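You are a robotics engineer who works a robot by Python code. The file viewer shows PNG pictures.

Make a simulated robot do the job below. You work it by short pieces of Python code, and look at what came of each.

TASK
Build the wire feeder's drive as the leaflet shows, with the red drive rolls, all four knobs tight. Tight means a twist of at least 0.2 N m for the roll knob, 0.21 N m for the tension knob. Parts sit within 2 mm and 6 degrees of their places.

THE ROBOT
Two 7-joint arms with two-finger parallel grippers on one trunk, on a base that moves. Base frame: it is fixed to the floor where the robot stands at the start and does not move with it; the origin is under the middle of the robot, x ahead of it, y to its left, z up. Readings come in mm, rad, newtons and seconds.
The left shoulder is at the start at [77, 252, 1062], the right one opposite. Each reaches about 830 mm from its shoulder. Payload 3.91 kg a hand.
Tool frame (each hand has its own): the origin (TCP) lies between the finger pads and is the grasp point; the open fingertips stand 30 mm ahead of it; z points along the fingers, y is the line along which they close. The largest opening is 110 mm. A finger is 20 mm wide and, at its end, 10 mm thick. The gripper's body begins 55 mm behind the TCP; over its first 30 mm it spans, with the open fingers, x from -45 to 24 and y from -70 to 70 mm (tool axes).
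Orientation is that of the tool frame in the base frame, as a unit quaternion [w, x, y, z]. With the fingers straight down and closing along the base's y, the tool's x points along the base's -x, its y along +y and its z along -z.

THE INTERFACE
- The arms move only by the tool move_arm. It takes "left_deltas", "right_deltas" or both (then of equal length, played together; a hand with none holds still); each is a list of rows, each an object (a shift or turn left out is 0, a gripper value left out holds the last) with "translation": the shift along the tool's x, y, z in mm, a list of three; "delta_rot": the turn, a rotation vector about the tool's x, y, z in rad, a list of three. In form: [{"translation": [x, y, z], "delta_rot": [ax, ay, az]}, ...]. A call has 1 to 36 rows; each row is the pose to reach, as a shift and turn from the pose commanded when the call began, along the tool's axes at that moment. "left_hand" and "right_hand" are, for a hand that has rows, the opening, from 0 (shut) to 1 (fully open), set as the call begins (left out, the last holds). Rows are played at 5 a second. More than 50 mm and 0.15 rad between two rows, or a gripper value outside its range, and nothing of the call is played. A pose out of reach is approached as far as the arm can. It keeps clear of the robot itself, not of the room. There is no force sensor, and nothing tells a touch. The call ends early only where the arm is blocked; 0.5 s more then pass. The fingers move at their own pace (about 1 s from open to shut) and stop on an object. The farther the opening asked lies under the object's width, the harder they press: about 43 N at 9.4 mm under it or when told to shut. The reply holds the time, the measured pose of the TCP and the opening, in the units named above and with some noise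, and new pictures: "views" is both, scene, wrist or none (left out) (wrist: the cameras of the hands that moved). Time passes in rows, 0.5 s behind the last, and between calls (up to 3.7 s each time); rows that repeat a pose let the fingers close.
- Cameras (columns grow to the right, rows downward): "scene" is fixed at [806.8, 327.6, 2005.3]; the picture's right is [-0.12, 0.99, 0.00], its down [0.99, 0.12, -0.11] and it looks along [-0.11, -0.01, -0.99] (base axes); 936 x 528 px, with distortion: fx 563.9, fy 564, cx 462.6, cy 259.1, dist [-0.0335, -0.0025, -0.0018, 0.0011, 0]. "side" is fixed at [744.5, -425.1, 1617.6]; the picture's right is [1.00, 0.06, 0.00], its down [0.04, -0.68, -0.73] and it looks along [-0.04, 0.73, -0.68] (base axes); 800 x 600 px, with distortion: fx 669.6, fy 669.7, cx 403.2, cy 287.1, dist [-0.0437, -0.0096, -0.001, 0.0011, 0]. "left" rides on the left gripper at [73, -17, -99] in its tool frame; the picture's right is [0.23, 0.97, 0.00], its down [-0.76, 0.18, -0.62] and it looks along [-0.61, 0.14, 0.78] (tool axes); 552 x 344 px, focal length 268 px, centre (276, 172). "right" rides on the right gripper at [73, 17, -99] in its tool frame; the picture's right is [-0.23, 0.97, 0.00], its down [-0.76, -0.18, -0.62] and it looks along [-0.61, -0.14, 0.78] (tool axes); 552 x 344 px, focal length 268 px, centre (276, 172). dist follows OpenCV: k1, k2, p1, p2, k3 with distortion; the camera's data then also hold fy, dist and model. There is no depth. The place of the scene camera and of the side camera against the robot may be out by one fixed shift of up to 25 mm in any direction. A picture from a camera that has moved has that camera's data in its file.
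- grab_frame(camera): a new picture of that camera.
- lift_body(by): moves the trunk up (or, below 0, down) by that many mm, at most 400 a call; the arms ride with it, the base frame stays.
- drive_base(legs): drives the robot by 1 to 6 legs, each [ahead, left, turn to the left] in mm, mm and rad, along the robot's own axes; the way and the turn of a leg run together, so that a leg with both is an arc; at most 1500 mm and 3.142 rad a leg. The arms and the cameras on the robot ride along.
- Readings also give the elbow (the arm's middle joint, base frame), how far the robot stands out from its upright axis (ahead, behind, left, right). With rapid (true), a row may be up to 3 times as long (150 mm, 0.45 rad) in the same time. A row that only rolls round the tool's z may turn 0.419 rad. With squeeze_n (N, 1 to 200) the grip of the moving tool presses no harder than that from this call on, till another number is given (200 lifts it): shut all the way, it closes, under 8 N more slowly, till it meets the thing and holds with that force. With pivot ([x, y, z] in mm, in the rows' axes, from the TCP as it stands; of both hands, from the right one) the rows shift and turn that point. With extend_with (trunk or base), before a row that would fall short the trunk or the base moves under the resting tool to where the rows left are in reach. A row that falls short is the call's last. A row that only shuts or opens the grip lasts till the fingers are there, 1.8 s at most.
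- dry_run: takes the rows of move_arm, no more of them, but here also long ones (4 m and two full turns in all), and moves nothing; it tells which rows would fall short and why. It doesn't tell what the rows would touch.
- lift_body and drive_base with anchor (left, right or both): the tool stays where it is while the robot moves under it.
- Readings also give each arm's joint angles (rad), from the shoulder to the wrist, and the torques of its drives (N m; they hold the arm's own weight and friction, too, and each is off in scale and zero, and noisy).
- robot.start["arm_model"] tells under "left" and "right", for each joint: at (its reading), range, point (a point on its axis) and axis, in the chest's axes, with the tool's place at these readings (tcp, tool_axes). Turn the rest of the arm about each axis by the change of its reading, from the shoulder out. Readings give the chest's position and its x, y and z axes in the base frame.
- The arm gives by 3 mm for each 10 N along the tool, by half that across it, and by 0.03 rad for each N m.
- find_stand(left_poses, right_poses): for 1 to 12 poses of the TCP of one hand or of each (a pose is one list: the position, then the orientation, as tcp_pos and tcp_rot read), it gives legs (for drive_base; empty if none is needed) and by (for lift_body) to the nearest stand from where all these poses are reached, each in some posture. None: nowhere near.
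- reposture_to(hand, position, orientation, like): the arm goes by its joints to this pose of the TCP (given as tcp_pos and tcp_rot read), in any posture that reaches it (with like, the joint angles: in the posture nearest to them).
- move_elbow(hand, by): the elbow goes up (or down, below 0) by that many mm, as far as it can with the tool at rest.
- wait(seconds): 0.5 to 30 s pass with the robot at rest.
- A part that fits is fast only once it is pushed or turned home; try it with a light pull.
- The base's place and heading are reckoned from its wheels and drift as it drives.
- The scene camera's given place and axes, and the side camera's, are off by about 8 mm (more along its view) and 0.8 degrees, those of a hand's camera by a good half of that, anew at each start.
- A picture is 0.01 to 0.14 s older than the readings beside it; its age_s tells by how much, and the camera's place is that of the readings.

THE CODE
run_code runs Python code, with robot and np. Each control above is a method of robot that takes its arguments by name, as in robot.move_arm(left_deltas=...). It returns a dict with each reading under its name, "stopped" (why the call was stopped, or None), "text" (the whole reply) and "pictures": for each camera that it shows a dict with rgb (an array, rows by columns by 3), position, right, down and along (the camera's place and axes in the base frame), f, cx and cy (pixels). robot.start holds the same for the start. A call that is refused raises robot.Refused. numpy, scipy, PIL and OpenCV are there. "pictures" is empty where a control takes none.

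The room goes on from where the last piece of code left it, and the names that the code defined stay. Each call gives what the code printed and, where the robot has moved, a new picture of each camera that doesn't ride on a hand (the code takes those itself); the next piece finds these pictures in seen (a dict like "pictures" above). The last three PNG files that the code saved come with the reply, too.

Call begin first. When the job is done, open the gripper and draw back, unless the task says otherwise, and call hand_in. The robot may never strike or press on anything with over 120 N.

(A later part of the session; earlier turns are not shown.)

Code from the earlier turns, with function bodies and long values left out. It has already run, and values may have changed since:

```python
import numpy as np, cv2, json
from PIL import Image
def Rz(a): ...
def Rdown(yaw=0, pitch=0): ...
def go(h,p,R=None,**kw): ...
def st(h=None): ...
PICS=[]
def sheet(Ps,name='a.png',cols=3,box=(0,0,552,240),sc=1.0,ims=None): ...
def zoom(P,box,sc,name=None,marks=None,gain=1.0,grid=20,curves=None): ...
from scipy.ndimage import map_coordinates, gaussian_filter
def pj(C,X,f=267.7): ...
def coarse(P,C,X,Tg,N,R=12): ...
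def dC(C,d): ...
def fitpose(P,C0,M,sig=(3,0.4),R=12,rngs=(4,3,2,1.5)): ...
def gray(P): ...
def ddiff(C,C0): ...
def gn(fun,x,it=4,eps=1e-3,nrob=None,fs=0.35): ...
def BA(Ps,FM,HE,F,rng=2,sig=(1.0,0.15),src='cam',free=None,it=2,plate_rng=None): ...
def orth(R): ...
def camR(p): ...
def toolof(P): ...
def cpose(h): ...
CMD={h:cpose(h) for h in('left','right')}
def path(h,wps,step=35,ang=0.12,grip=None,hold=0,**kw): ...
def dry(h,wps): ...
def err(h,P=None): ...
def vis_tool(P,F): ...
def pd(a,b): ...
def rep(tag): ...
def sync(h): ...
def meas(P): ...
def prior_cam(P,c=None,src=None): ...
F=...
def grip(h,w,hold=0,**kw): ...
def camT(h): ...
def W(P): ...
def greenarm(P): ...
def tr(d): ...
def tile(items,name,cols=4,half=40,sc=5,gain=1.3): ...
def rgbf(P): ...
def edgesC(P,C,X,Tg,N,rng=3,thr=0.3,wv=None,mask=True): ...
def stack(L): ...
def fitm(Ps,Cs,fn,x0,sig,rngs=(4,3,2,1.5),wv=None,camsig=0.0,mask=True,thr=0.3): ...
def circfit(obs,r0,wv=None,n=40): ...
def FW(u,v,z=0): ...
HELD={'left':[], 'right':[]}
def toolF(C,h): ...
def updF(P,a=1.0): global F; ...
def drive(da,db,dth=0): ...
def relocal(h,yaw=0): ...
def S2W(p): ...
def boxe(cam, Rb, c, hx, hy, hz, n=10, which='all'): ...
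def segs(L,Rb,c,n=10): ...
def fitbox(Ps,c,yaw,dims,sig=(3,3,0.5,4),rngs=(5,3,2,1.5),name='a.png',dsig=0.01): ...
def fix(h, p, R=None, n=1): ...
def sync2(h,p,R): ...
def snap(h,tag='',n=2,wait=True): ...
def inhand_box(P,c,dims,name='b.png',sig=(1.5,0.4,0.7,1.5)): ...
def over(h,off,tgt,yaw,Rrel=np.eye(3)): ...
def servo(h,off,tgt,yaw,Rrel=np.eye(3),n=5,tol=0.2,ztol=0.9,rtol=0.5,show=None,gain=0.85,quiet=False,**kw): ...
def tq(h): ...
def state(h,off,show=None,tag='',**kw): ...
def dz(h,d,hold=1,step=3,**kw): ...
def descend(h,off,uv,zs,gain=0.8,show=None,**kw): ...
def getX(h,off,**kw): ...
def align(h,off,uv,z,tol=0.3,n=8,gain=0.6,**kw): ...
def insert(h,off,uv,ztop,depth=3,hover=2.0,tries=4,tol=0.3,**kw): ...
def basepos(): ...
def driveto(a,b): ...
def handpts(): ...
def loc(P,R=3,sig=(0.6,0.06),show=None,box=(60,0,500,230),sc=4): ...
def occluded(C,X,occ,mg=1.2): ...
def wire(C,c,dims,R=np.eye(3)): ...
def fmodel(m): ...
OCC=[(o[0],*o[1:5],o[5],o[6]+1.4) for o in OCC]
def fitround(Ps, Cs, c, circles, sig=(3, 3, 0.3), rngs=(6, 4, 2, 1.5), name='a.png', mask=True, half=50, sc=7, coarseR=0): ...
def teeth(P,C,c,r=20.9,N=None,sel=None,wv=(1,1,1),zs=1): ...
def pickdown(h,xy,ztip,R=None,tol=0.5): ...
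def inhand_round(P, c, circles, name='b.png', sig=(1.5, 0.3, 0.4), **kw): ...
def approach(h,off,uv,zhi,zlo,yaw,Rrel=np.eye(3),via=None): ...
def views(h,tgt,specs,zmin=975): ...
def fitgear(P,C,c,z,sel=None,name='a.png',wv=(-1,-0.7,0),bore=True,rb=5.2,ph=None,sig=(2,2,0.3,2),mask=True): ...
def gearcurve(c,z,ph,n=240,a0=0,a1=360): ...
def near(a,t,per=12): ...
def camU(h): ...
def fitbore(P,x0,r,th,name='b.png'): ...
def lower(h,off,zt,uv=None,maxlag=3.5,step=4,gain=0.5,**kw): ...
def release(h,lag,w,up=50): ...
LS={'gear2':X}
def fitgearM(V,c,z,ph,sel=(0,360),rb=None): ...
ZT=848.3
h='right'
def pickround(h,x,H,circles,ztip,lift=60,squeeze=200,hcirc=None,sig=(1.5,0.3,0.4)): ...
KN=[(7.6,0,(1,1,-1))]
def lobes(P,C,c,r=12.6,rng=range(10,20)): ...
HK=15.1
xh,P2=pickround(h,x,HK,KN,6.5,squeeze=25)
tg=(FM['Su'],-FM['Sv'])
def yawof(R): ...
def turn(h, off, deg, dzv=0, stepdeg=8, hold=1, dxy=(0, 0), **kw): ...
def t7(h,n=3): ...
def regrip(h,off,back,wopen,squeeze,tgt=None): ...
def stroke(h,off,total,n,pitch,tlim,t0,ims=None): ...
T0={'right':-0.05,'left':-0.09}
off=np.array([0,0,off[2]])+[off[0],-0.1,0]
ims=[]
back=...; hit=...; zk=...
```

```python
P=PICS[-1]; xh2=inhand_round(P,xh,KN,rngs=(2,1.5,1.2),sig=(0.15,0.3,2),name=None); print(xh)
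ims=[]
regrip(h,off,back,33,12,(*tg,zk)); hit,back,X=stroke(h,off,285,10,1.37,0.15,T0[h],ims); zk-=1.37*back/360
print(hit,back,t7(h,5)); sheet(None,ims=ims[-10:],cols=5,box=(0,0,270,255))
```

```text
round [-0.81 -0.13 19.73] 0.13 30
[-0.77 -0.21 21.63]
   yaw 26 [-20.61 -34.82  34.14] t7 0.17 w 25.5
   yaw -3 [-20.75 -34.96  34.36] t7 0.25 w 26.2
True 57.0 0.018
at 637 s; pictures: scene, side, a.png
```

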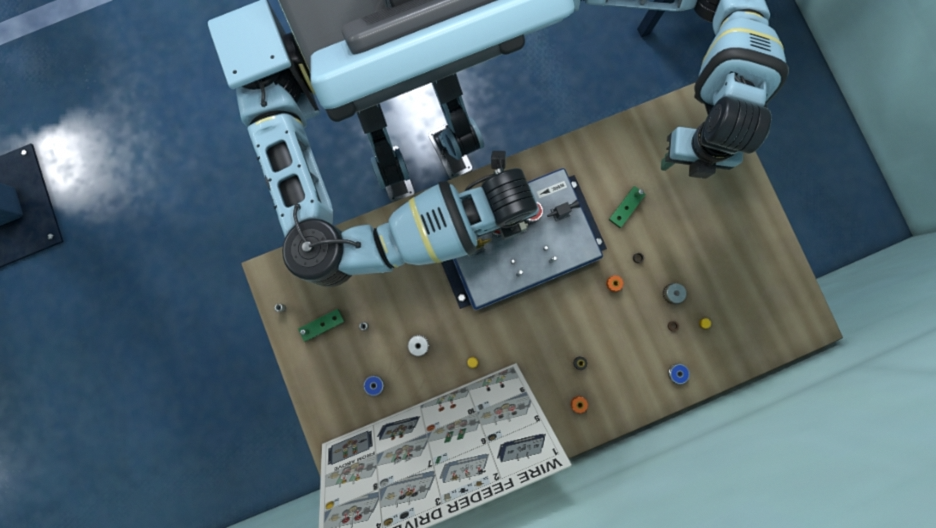

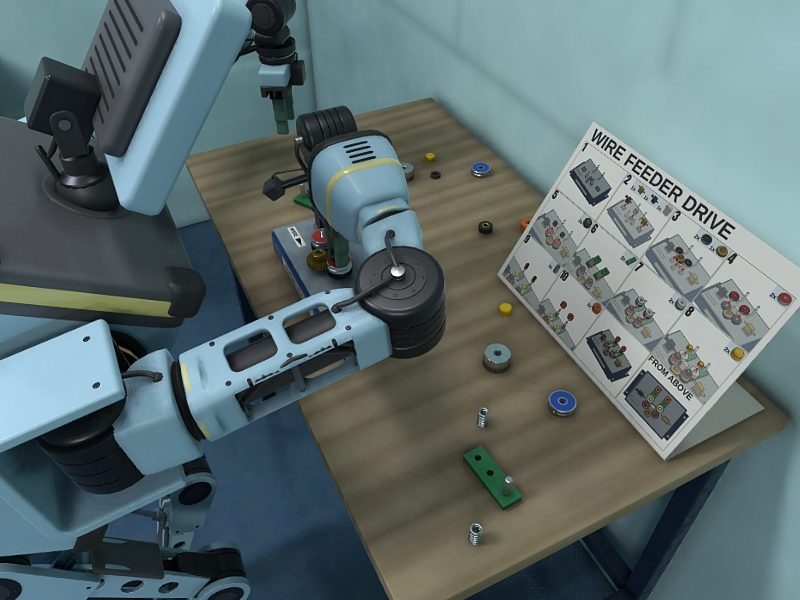

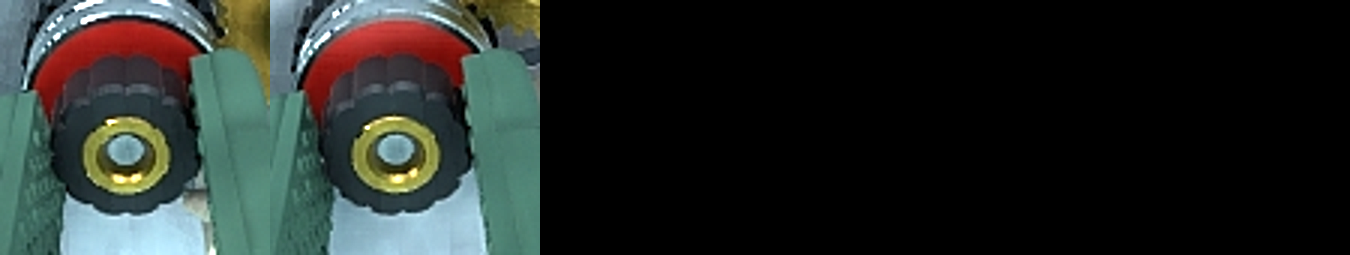

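```python
def lobephase(P,xh,r,N=14,dzz=1.0):
    # phase of the lobes in the frame that rides with the tool, from the far rim against the background
    C=camU(P['hand']); az=np.degrees(np.arctan2(C[0][1],C[0][0]))+180; t=np.radians(np.arange(az-52,az+52,1.0)); rr=np.arange(r-2.2,r+2.2,0.1); g=sum(rgbf(P)); prof=[]
    for a in t:
        uv=pj(C,np.c_[-xh[0]+rr*np.cos(a),xh[1]+rr*np.sin(a),-xh[2]-dzz+0*rr]); v=np.array([map_coordinates(im,[uv[:,1],uv[:,0]],order=1) for im in rgbf(P)])
        d=gaussian_filter(np.linalg.norm(np.gradient(v,axis=1),axis=0),2); k=d.argmax(); w=np.where(np.abs(np.arange(len(rr))-k)<7,d**2,0); prof.append((w*rr).sum()/w.sum())
    prof=np.array(prof); A=np.c_[np.cos(N*t),np.sin(N*t),np.ones_like(t),t-t.mean(),(t-t.mean())**2]; c=np.linalg.lstsq(A,prof,rcond=None)[0]
    return float(np.degrees(np.arctan2(c[1],c[0]))/N%(360/N)),float(np.hypot(c[0],c[1]))
xk=np.array([-0.8,-0.13,19.7])
for Pq in PICS[-14:]: print(Pq['id'],round(yawof(Pq['ms'][1]),1),[np.round(lobephase(Pq,xk,13.0,N),2) for N in(12,14,16)])
grip(h,0,hold=3,squeeze_n=25)
def tighten(h,off,xk,r,stepdeg,n,tstop,N=14):
    for i in range(n):
        turn(h,off,stepdeg,0,hold=0); t=tq(h)[6]-T0[h]; P=snap(h,wait=False); y=yawof(P['ms'][1]); ph,am=lobephase(P,xk,r,N)
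        print('  yaw %.1f cmd %.1f t7 %.2f w %.1f lobe %.1f (%.2f) knob %.1f'%(y,yawof(CMD[h][1]),t,P['w'],ph,am,(y+ph)%(360/N)))
        if abs(t)>tstop: return True
    return False
tighten(h,off,xk,13.0,3,8,0.36)
```

```text
363 54.3 [array([13.45,  0.28]), array([8.66, 0.13]), array([18.78,  0.03])]
364 25.7 [array([14.8 ,  0.32]), array([9.94, 0.11]), array([16.56,  0.02])]
365 -2.7 [array([15.71,  0.32]), array([10.99,  0.18]), array([2.16, 0.06])]
366 -31.5 [array([13.27,  0.21]), array([8.  , 0.13]), array([0.06, 0.16])]
367 -59.6 [array([13.48,  0.37]), array([9.09, 0.16]), array([20.76,  0.08])]
368 -88.2 [array([16.67,  0.29]), array([11.35,  0.1 ]), array([21.73,  0.12])]
369 -116.6 [array([16.97,  0.34]), array([12.47,  0.18]), array([21.24,  0.04])]
370 -145.2 [array([17.  ,  0.38]), array([12.41,  0.19]), array([20.99,  0.03])]
371 -173.7 [array([17.97,  0.31]), array([14.48,  0.27]), array([6.77, 0.08])]
372 158.0 [array([19.46,  0.26]), array([13.83,  0.15]), array([1.54, 0.17])]
373 129.4 [array([17.96,  0.33]), array([12.49,  0.13]), array([0.47, 0.08])]
374 54.4 [array([0.78, 0.36]), array([23.79,  0.24]), array([18.86,  0.06])]
375 26.5 [array([2.51, 0.35]), array([0.29, 0.22]), array([2.52, 0.03])]
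376 -2.4 [array([8.01, 0.29]), array([6.48, 0.21]), array([6.81, 0.05])]
  yaw -5.2 cmd -5.8 t7 0.31 w 25.9 lobe 6.8 (0.18) knob 1.7
  yaw -7.8 cmd -8.8 t7 0.28 w 25.9 lobe 6.7 (0.19) knob 24.7
  yaw -10.8 cmd -11.8 t7 0.25 w 25.9 lobe 7.9 (0.18) knob 22.8
  yaw -14.2 cmd -14.8 t7 0.21 w 25.9 lobe 7.6 (0.21) knob 19.1
  yaw -16.8 cmd -17.8 t7 0.29 w 25.9 lobe 7.4 (0.21) knob 16.4
  yaw -19.9 cmd -20.8 t7 0.30 w 26.0 lobe 8.7 (0.17) knob 14.5
  yaw -23.0 cmd -23.8 t7 0.27 w 26.0 lobe 8.6 (0.22) knob 11.3
  yaw -26.1 cmd -26.8 t7 0.30 w 25.9 lobe 10.4 (0.29) knob 10.0
at 642 s; pictures: scene, side
```

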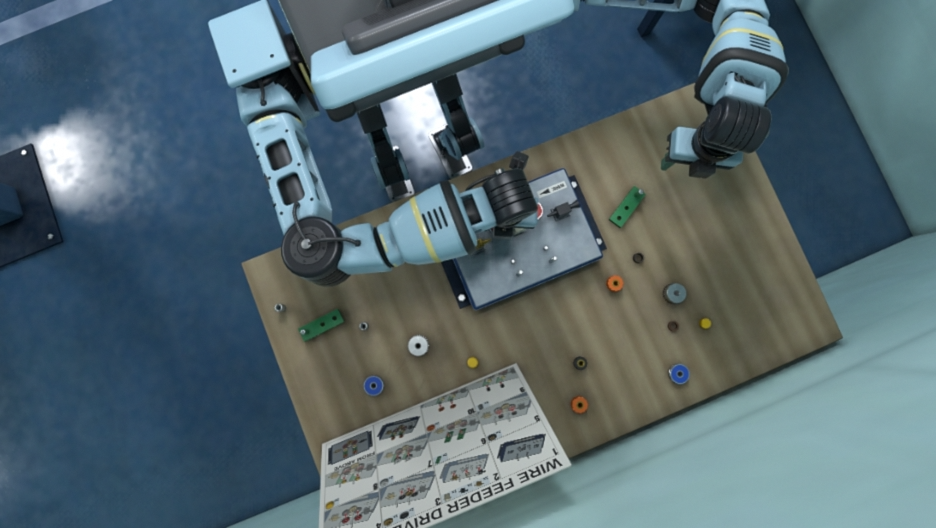

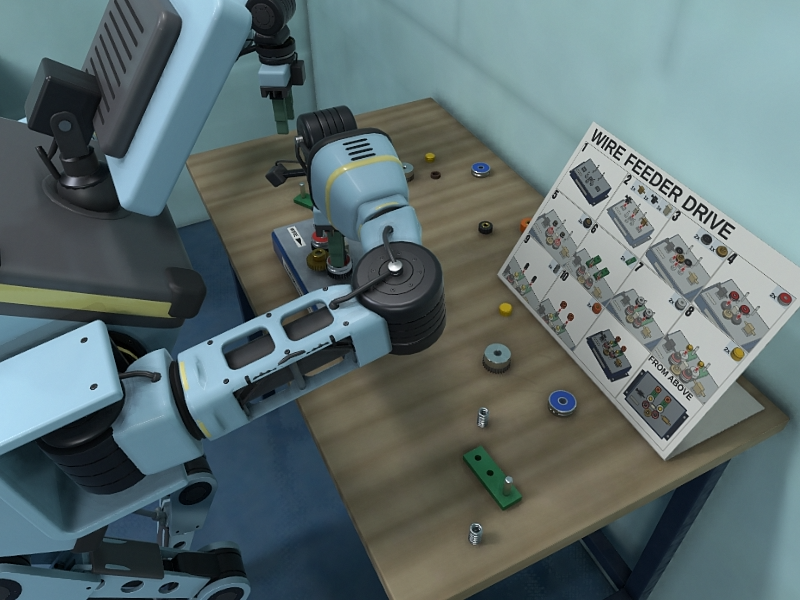

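```python
def tighten(h,off,xk,r,stepdeg,n,tstop,N=12):
    ts=[]
    for i in range(n):
        turn(h,off,stepdeg,0,hold=0); t=tq(h)[6]-T0[h]; ts.append(t); P=snap(h,wait=False); y=yawof(P['ms'][1]); ph,am=lobephase(P,xk,r,N)
        print('  yaw %.1f cmd %.1f t7 %.2f w %.1f lobe %.1f (%.2f) knob %.1f'%(y,yawof(CMD[h][1]),t,P['w'],ph,am,(y+ph)%(360/N)))
        if len(ts)>=3 and np.mean(ts[-3:])>tstop or t>tstop+0.15: return True
    return False
print(tighten(h,off,xk,13.0,3,14,0.36))
```

```text
yaw -29.2 cmd -29.8 t7 0.28 w 25.9 lobe 17.4 (0.21) knob 18.2
  yaw -31.9 cmd -32.8 t7 0.17 w 25.9 lobe 20.4 (0.32) knob 18.5
  yaw -35.3 cmd -35.8 t7 0.19 w 26.0 lobe 23.5 (0.29) knob 18.2
  yaw -38.1 cmd -38.8 t7 0.09 w 25.6 lobe 26.2 (0.32) knob 18.0
  yaw -40.7 cmd -41.8 t7 0.29 w 25.6 lobe 26.4 (0.31) knob 15.7
  yaw -43.8 cmd -44.8 t7 0.27 w 25.4 lobe 29.1 (0.42) knob 15.3
  yaw -46.7 cmd -47.8 t7 0.32 w 25.3 lobe 0.8 (0.28) knob 14.0
  yaw -49.9 cmd -50.8 t7 0.38 w 25.3 lobe 1.5 (0.24) knob 11.6
  yaw -52.9 cmd -53.8 t7 0.28 w 25.3 lobe 1.1 (0.31) knob 8.3
  yaw -55.8 cmd -56.8 t7 0.34 w 25.3 lobe 1.0 (0.33) knob 5.2
  yaw -58.9 cmd -59.8 t7 0.39 w 25.3 lobe 3.5 (0.29) knob 4.6
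  yaw -61.8 cmd -62.8 t7 0.37 w 25.3 lobe 2.6 (0.30) knob 0.8
True
at 647 s; pictures: scene, side
```

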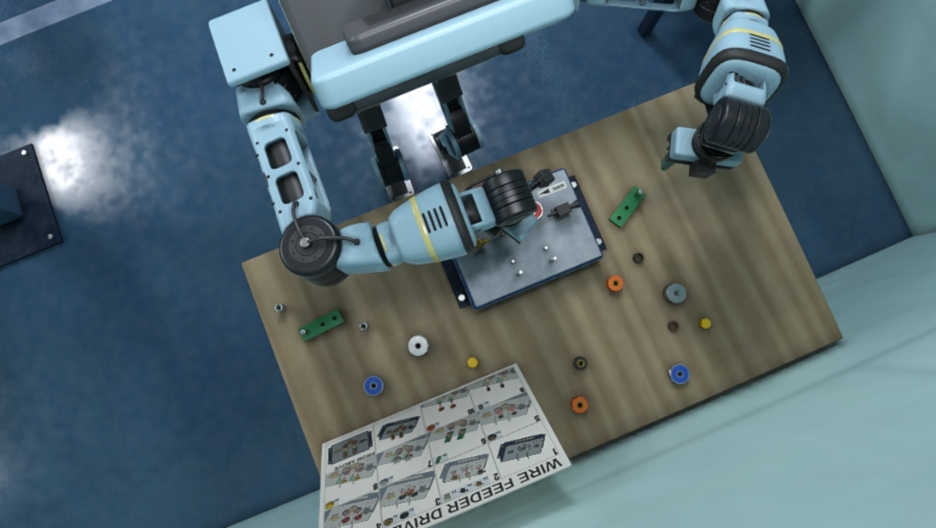

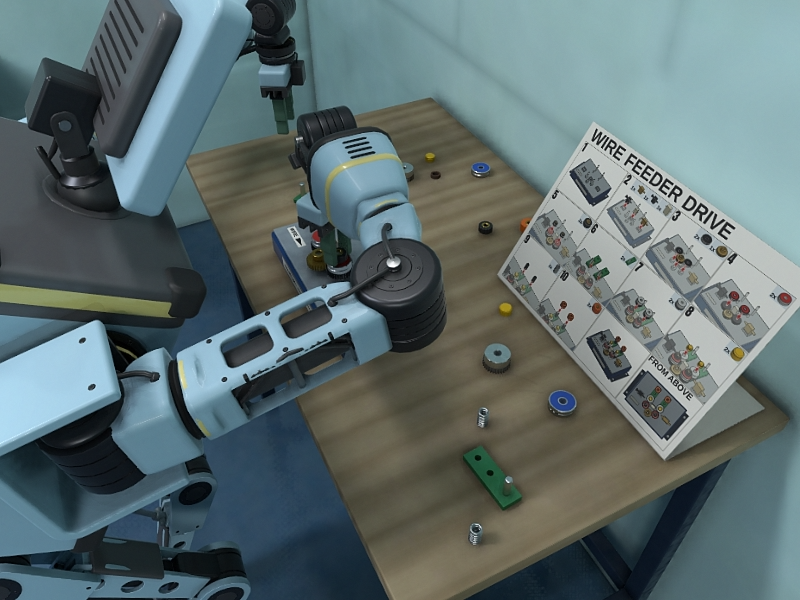

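```python
h='right'
Su,Sv=-20.54,34.96
grip(h,34,hold=2); HELD[h]=[]; dz(h,60,step=8,hold=0)
OCC.append(('cyl',Su,-Sv,13.5,35,51))
P=snap(h); zoom(P,(100,0,460,240),3,'a.png',gain=1.5); st()
```

```text
left [ 753.4   382.09 1030.4 ] ypr [-29.97  -0.12  -0.23] w 45.9 q [ 2.33  1.13 -1.42  1.77  1.74 -1.89  0.16] elb [ 509.15  543.17 1122.2 ]
right [ 713.36   40.53 1033.2 ] ypr [-62.29   0.25   0.04] w 34.2 q [ 2.37  0.12 -1.44  1.58 -1.31  1.72 -0.55] elb [ 667.93 -258.86 1170.6 ]
base [269.39   1.79] 0.501 chest [ 326.23    1.68 1090.2 ]
at 651 s; pictures: scene, side, a.png
```

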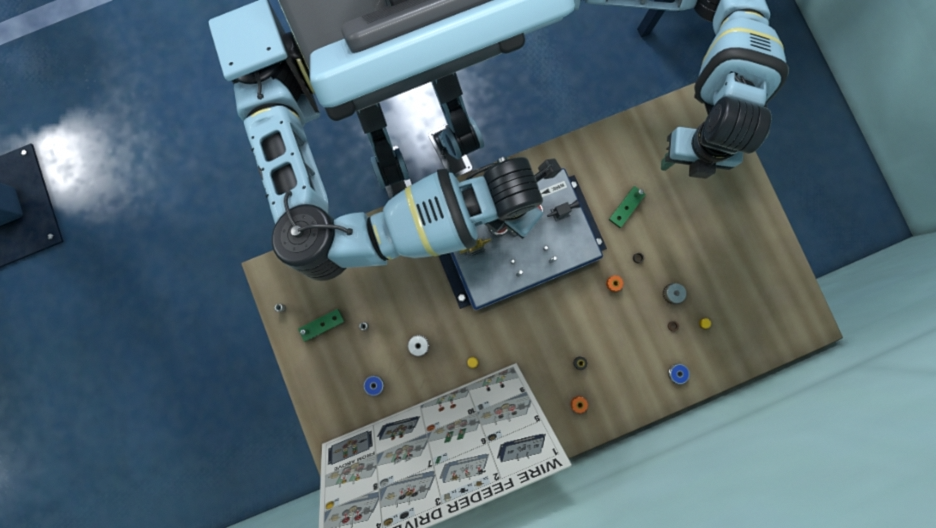

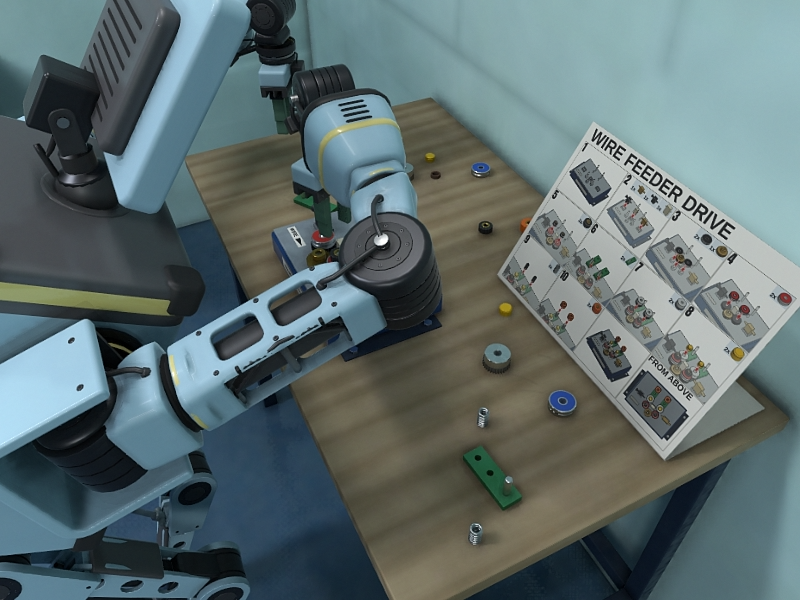

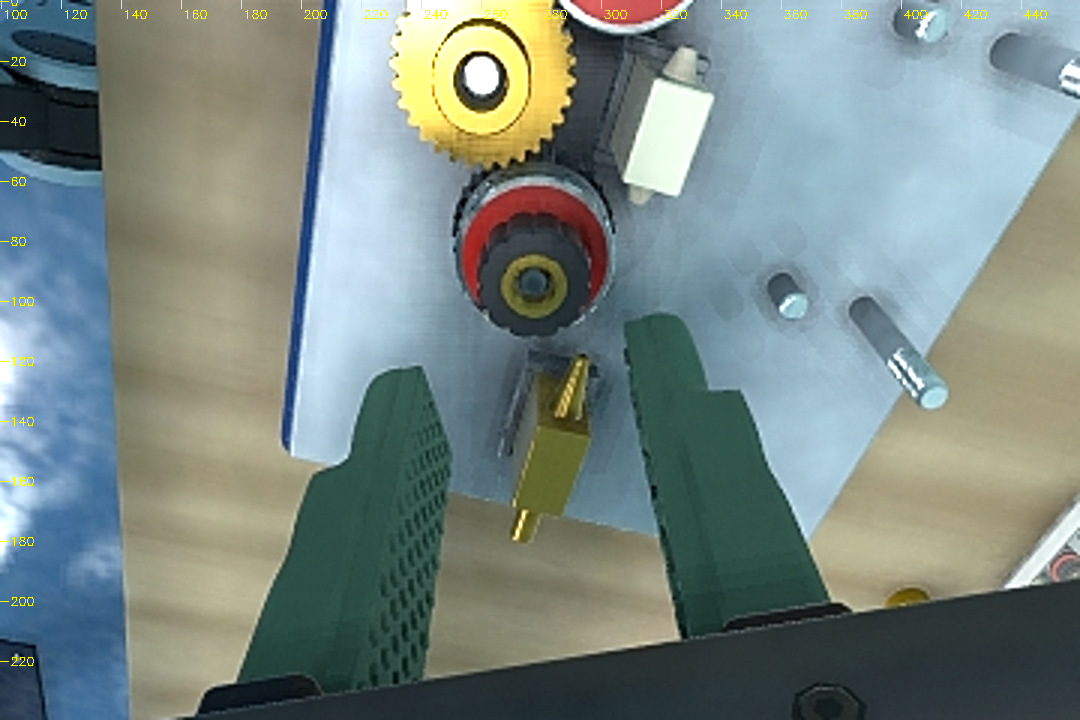

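```python
go('right',[700,-300,1040],Rdown(0))
go('left',[740,300,1040],Rdown(-15))
driveto(375,-20); st()
print(LS)
h='left'; P=relocal(h,-20)
```

```text
base [380.21 -18.91] 0.497
left [ 851.21  278.32 1040.1 ] ypr [-15.27  -0.13   0.1 ] w 45.9 q [ 2.33  0.99 -1.39  1.88  1.8  -1.87  0.67] elb [ 656.94  496.55 1132.5 ]
right [ 809.64 -323.94 1039.9 ] ypr [-0.11  0.22  0.06] w 34.2 q [ 2.31  1.07 -1.34  2.02 -1.29  1.89 -2.14] elb [ 631.66 -551.43 1126.2 ]
base [380.21 -18.91] 0.497 chest [ 435.84  -20.18 1093.1 ]
{'gear2': array([975.23, 212.96, 857.88]), 'press2': array([976.62, 328.81, 870.11]), 'cap2': array([1057.85,  363.59,  856.65]), 'knob2': array([1029.33,   91.88,  862.59]), 'ten2': array([1102.81,   56.25,  867.99]), 'ten1': array([909.04, 222.74, 867.99])}
fit (array([-0.91, -0.5 ,  0.37,  0.04,  0.2 , -0.09]), 0.23, 145)
F [735.72  75.9  902.94  -0.7 ] change [ 0.4   0.28  0.64 -0.18] (array([ 0.  , -0.01, -0.01,  0.02,  0.06,  0.04]), 0.23, 145)
at 660 s; pictures: scene, side
```

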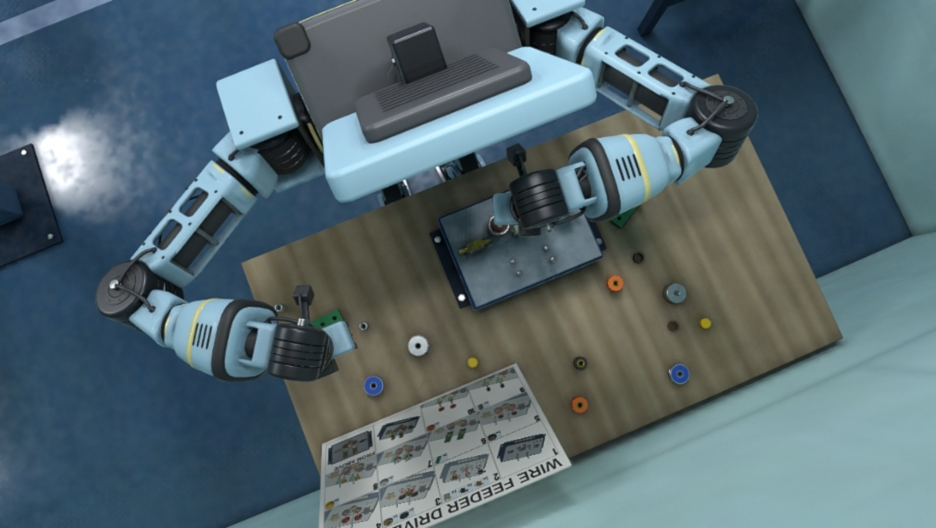

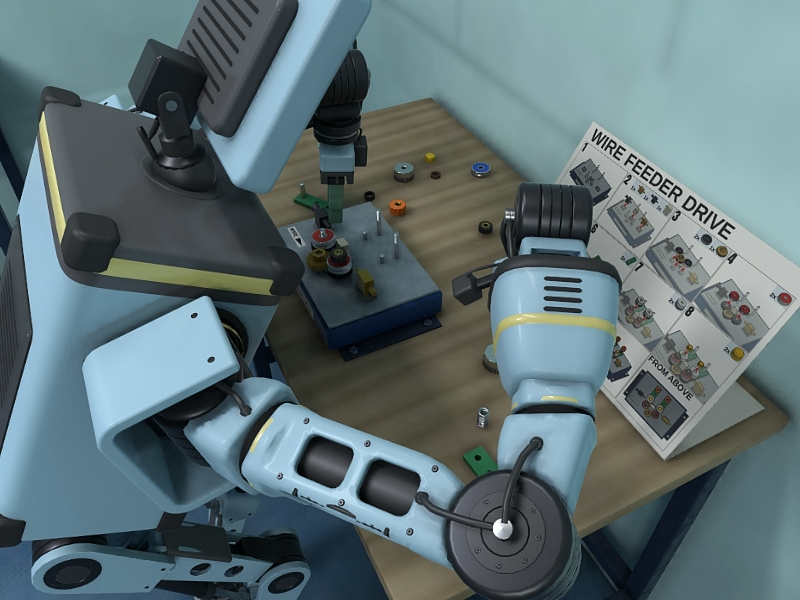

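```python
F[2]=902.3; h='left'
x=LS['knob2']; R=Rdown(-5)
wp=[([CMD[h][0][0],CMD[h][0][1],1030],None),([x[0],x[1],1000],R),([x[0],x[1],918],R)]
print(dry(h,wp+[([x[0],x[1],884],R)]))
grip(h,42); r=path(h,wp); fix(h,[x[0],x[1],918],R)
P=snap(h); xk=fitround([P],[prior_cam(P)],[x[0],x[1],ZT+HK],KN,coarseR=5)
zoom(P,(100,0,460,240),3,'b.png',gain=1.5)
for yw in (80,55):
    Rr=Rdown(yw); p=FW(Su,Sv,70)
    print(yw,dry(h,[([x[0],x[1],1010],R),([p[0],p[1],1010],Rdown(yw/2)),(p,Rr)]+[(p,Rdown(y)) for y in np.arange(yw,-251,-30)]))
```

```text
every row is in reach
round [1028.57   89.82  863.45] 0.18 30
80 left hand would fall short: row 25, 26, 27, 28, 29 (row 25: joint 1, 7 at its end (1 is at the shoulder); short by 1.0 mm and 1.414 rad; another posture of the arm reaches the last pose; with extend_with the robot looks for a place from which the rows are in reach)
55 left hand would fall short: row 24, 25, 26, 27 (row 24: joint 1, 7 at its end (1 is at the shoulder); short by 2.0 mm and 1.222 rad; another posture of the arm reaches the last pose; with extend_with the robot looks for a place from which the rows are in reach)
at 665 s; pictures: scene, side, a.png, b.png
```

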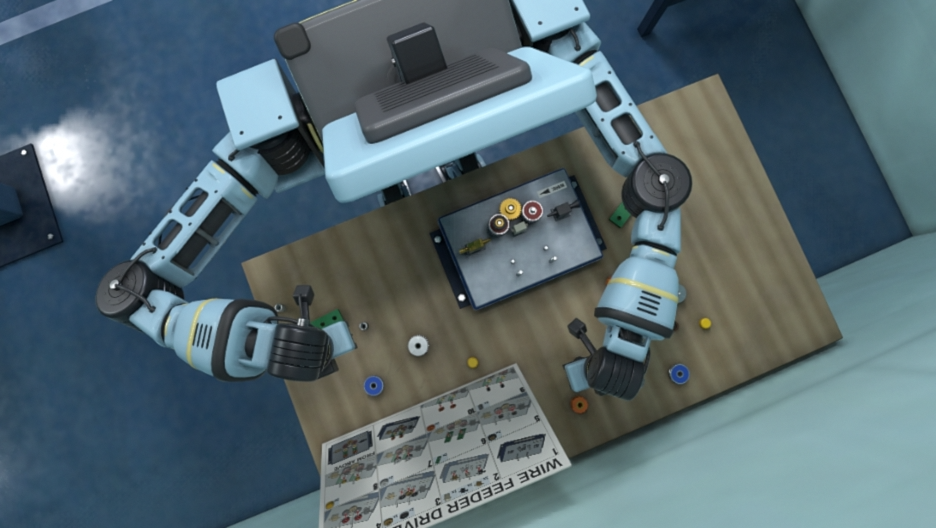

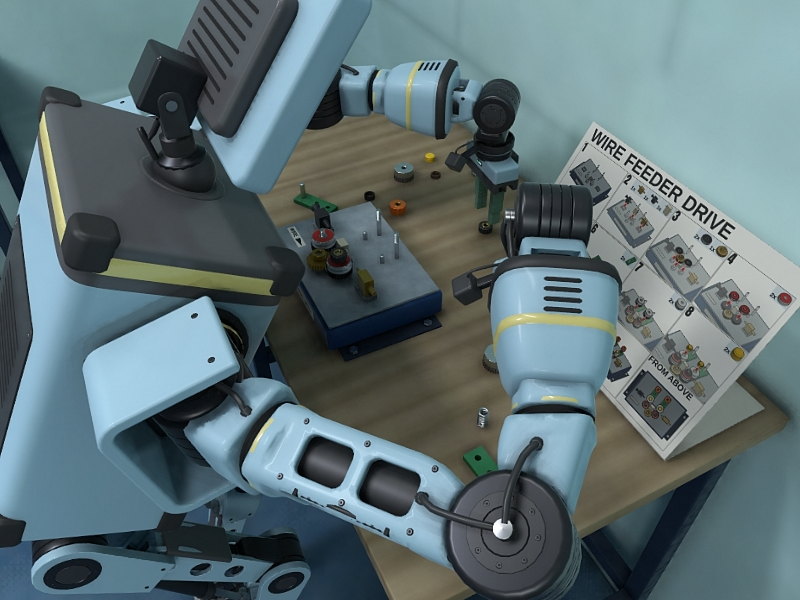

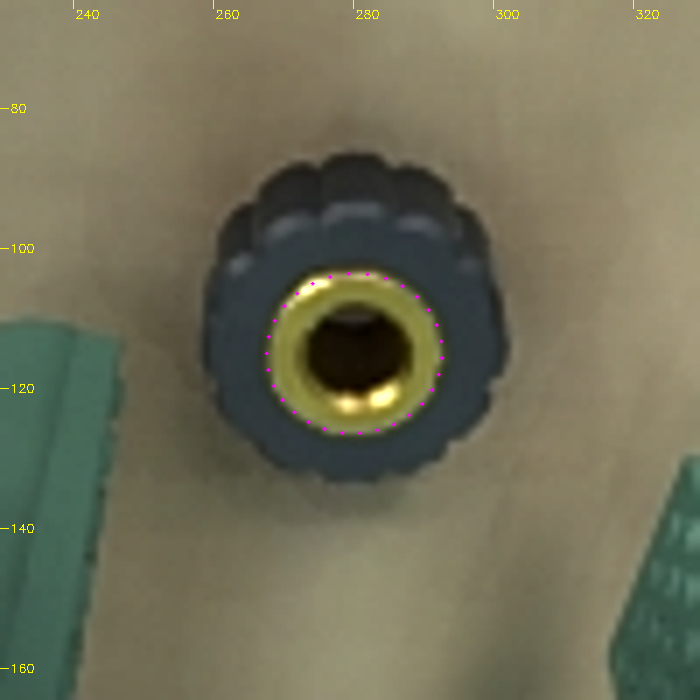

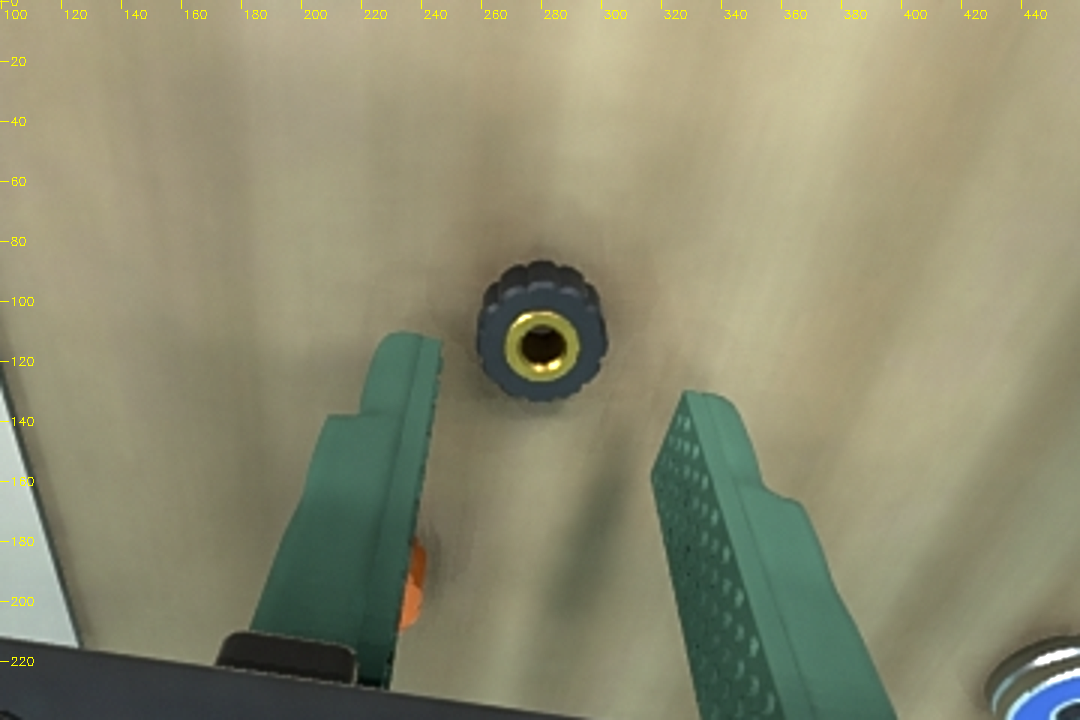

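```python
h='left'
xh,P2=pickround(h,xk,HK,KN,6.5,squeeze=25); off=xh+[0,0,HK]; xk2=xh.copy()
HELD[h]=[('tcyl',xh[0],0,13.5,xh[2],xh[2]+HK)]; print(off)
path(h,[([CMD[h][0][0],CMD[h][0][1],1020],None),([880,200,1030],Rdown(0))])
driveto(290,-10)
p=FW(Su,Sv,70)
for yw,ye in ((140,-150),(120,-165),(100,-170)):
    print(yw,dry(h,[([p[0],p[1],1030],Rdown(yw/2)),(p,Rdown(yw))]+[(p,Rdown(y)) for y in np.linspace(yw,ye,12)]))
print(robot.start['arm_model']['left'])
```

```text
pickdown err [-0.51  0.21 -0.29]
round [1029.34   91.07  863.5 ] 0.25 30
in tool [-1.14  1.15 21.01]
w 26.1 [1028.1    90.07  884.57]
w 26.1
round [-1.08  0.28 20.96] 0.14 30
ztop 21.13704067980361
[-1.08  0.28 36.06]
base [287.56 -14.54] 0.5
140 left hand would fall short: row 7, 8, 9, 10, 11 (row 7: joint 1, 7 at its end (1 is at the shoulder); short by 14.0 mm and 0.297 rad; another posture of the arm reaches the last pose; with extend_with the robot looks for a place from which the rows are in reach)
120 left hand would fall short: row 6, 7, 8 (row 6: joint 1, 7 at its end (1 is at the shoulder); short by 13.0 mm and 0.244 rad; another posture of the arm reaches the last pose; with extend_with the robot looks for a place from which the rows are in reach)
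100 every row is in reach
{'at': [2.5426, 0.6744, -1.21126, 1.89892, 2.12058, -2.0094, 1.41197], 'range': [[-1.15192, 2.96706], [-0.40143, 2.56563], [-2.56563, 2.56563], [0.03491, 2.51327], [-2.86234, 2.86234], [-2.00713, 2.00713], [-3.00197, 3.00197]], 'point': [[20.0, 182.0, 0.0], [20.0, 252.0, 0.0], [64.0, 314.3, 64.4], [167.7, 437.9, 235.1], [170.3, 360.7, 303.0], [148.3, 174.1, 394.3], [177.7, 174.1, 347.7]], 'axis': [[0.0, -1.0, 0.0], [-0.8259, 0.0, 0.5637], [-0.4403, -0.6244, -0.6451], [0.897, -0.2748, -0.3463], [0.105, 0.8934, -0.4369], [-0.8348, -0.1596, -0.5269], [-0.5338, 0.001, 0.8456]], 'slides': [False, False, False, False, False, False, False], 'tcp': [249.8, 173.9, 233.6], 'tool_axes': [[-0.8456, -0.0015, -0.5338], [-0.0007, 1.0, -0.0017], [0.5338, -0.001, -0.8456]]}
at 675 s; pictures: scene, side, b.png
```

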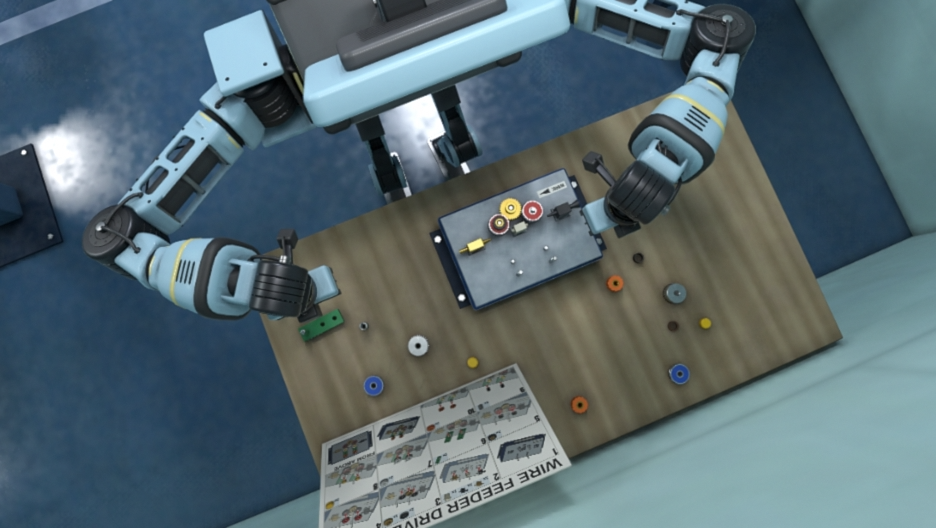

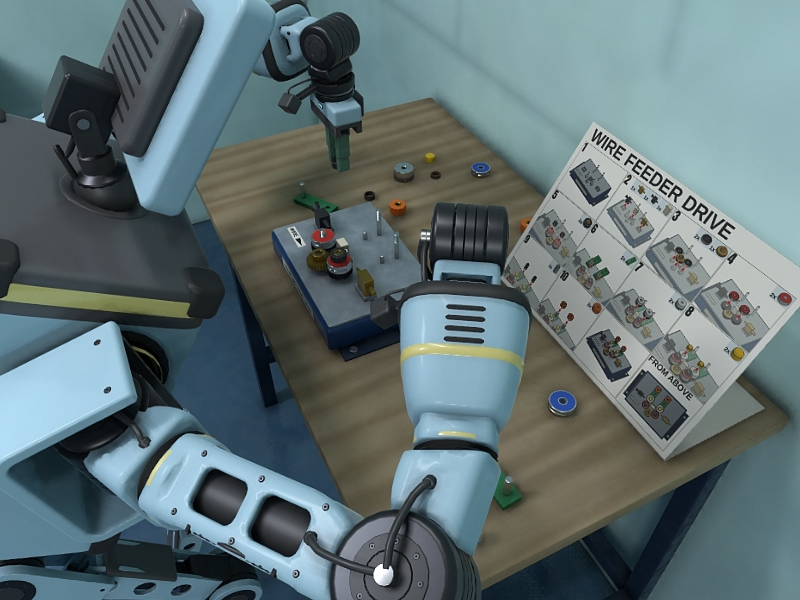

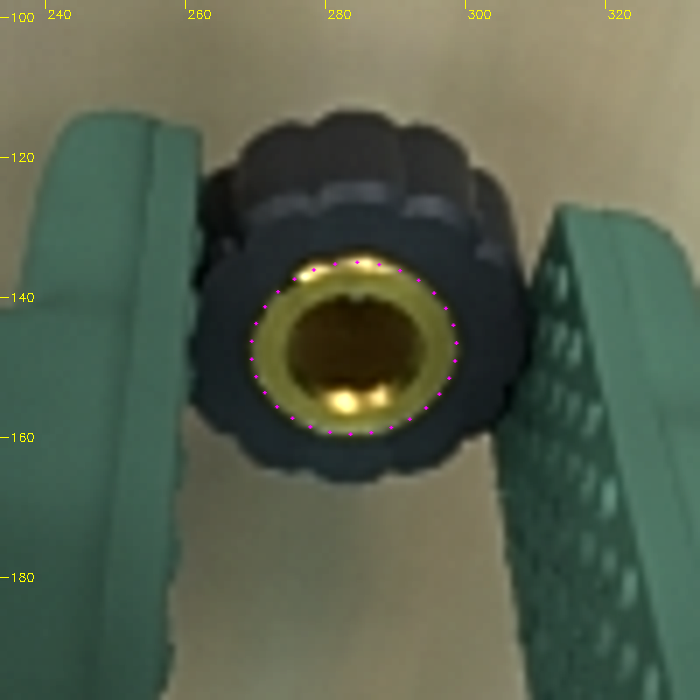

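```python
h='left'
P=relocal(h,0); F[2]=902.3
zS=49.3
approach(h,off,(Su,Sv),zS+22,zS+4,95)
P,X=align(h,off,(Su,Sv),zS+2.5,0.35,show='a.png'); print(tq(h))
```

```text
fit (array([ 0.11, -0.08,  0.92, -0.13,  0.13,  0.09]), 0.37, 149)
F [735.02  75.11 902.8   -0.68] change [-0.7  -0.79  0.5   0.02] (array([ 0.12,  0.13, -0.  , -0.04,  0.05,  0.05]), 0.39, 150)
  servo 0 err [ 0.6  -0.72  0.36] rot [-0.01 -0.02 -0.13] (0.32, 81)
  servo 1 err [ 0.05  0.6  -0.71] rot [-0.02 -0.04 -0.16] (0.31, 83)
  aligned 8 [-21.01  36.13  50.91] err [ 0.47 -1.17  0.89] (0.31, 87)
[14.   -2.15  7.35 -1.92  0.14  0.05 -0.12]
at 687 s; pictures: scene, side, a.png
```

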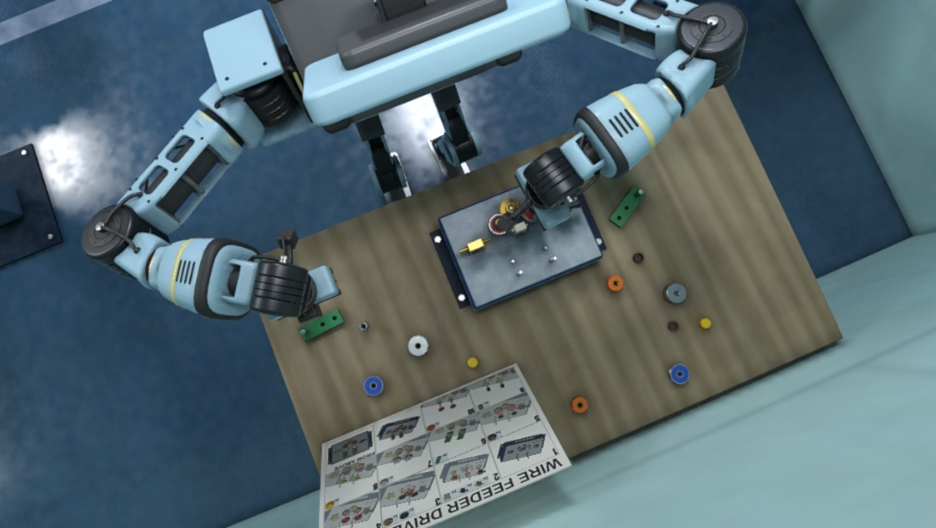

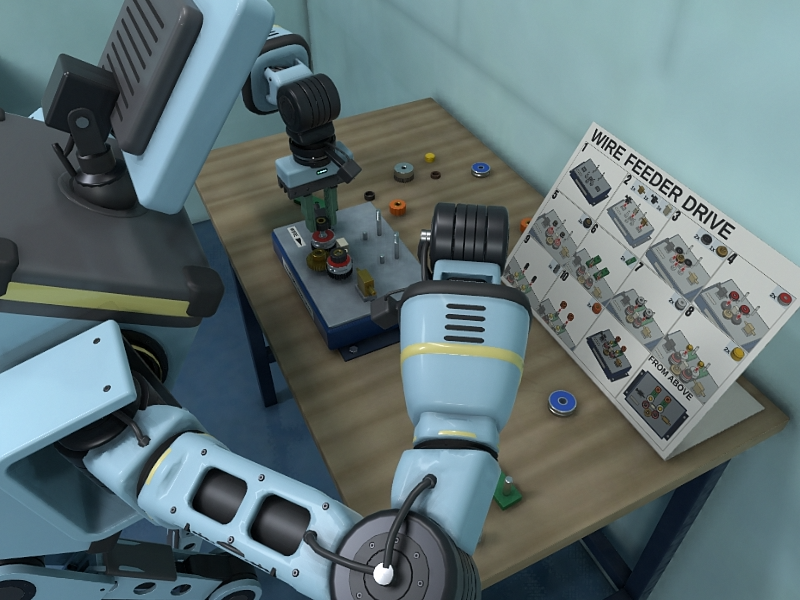

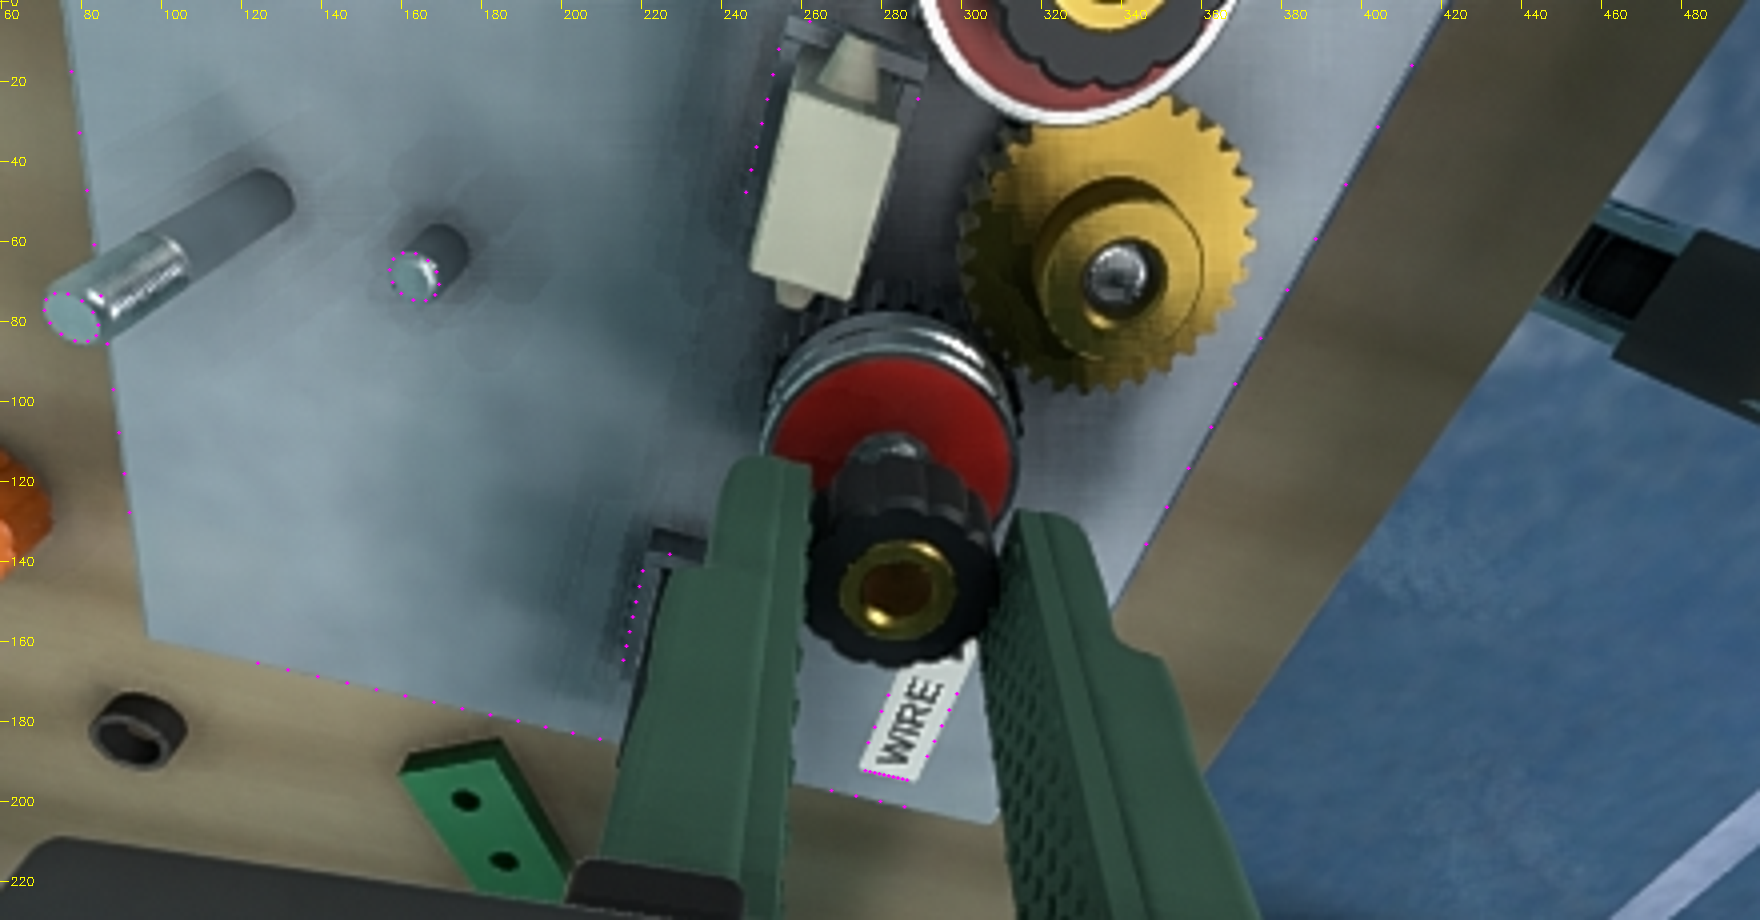

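```python
ok,P,X=insert(h,off,(Su,Sv),zS,depth=4,hover=2.5,tol=0.5); print(ok)
if ok:
    P,X,lag=lower(h,off,40,(Su,Sv),maxlag=2.5)
zoom(P,(200,60,360,200),5,'a.png',gain=1.5)
```

```text
aligned 2 [-20.33  35.35  52.02] err [-0.21 -0.39 -0.22] (0.32, 89)
  try 0 [-20.15  34.77  44.96] lag -0.34 tq [14.14 -0.71  7.58 -2.15 -0.01  0.12 -0.15]
True
  z [-20.68  35.18  40.91] lag -0.0 tq [13.56 -2.62  7.56 -2.9  -0.12  0.59 -0.18] w 26.1 (0.31, 95)
  z [-20.69  35.14  40.87] lag 1.9 tq [12.04 -2.32  6.44 -1.32 -0.2   0.82 -0.09] w 26.1 (0.29, 94)
  z [-20.69  35.15  40.88] lag 3.4 tq [11.41 -2.97  6.35 -1.54 -0.04  0.79 -0.11] w 26.1 (0.31, 94)
at 691 s; pictures: scene, side, a.png
```

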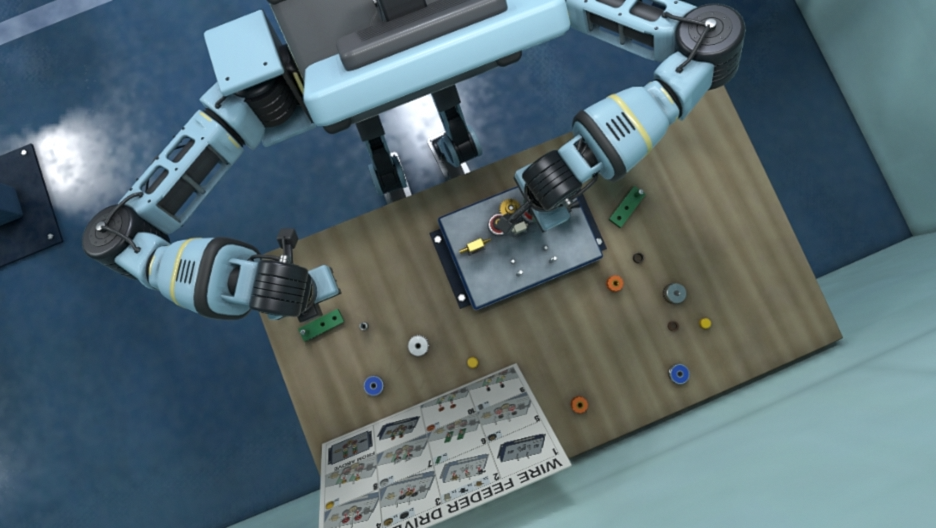

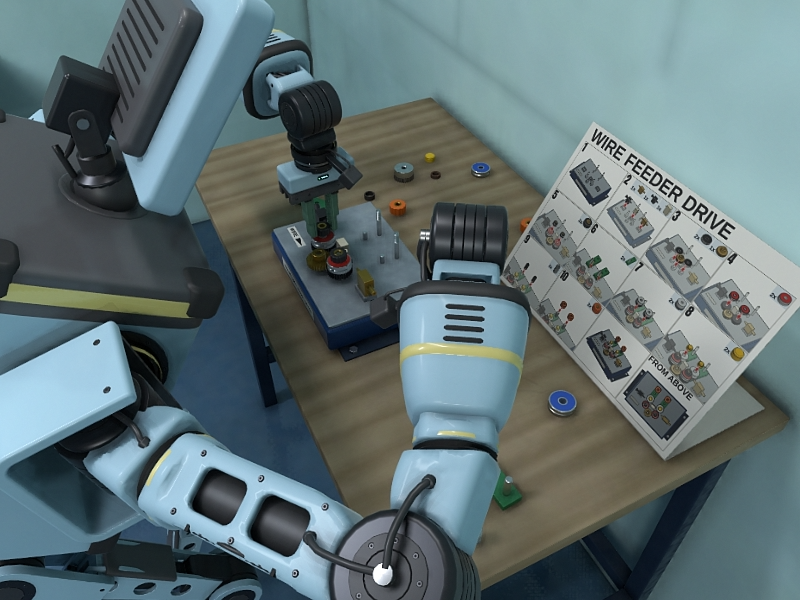

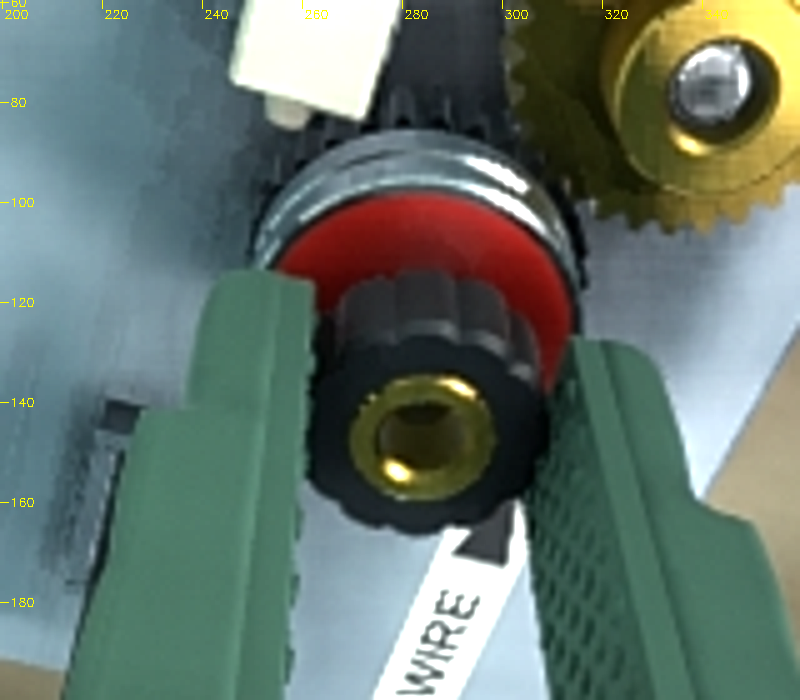

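```python
ims=[]
hit,deg,X=stroke(h,off,260,5,1.25,0.25,T0[h],ims); print(hit,deg)
z1=X[2]
P,X=state(h,off)
dz(h,4.5); P,X=state(h,off,tag='pull'); ims.append(zoom(P,(236,90,326,175),3,gain=2,grid=0))
sheet(None,'a.png',cols=3,box=(0,0,270,255),ims=ims)
```

```text
yaw 42 [-20.18  35.3   40.48] t7 -0.09 w 26.1
   yaw -10 [-20.02  35.26  40.07] t7 -0.05 w 26.1
   yaw -62 [-20.13  34.86  39.93] t7 -0.04 w 26.1
   yaw -114 [-20.48  34.71  39.71] t7 -0.07 w 26.1
   yaw -166 [-20.72  34.97  39.52] t7 -0.01 w 26.1
False 260
 at [-20.73  34.97  39.51] cmd [-17.69  35.49  36.74] ypr [-165.21   -0.22   -0.03] w 26.1 tq [13.01 -0.59  5.7  -0.89 -0.5   0.09 -0.1 ] (0.37, 76)
pull at [-20.72  34.95  39.54] cmd [-17.69  35.49  41.24] ypr [-165.25   -0.31    0.  ] w 26.1 tq [14.86  0.7   8.27 -1.87 -0.81 -0.37 -0.13] (0.32, 92)
at 701 s; pictures: scene, side, a.png
```

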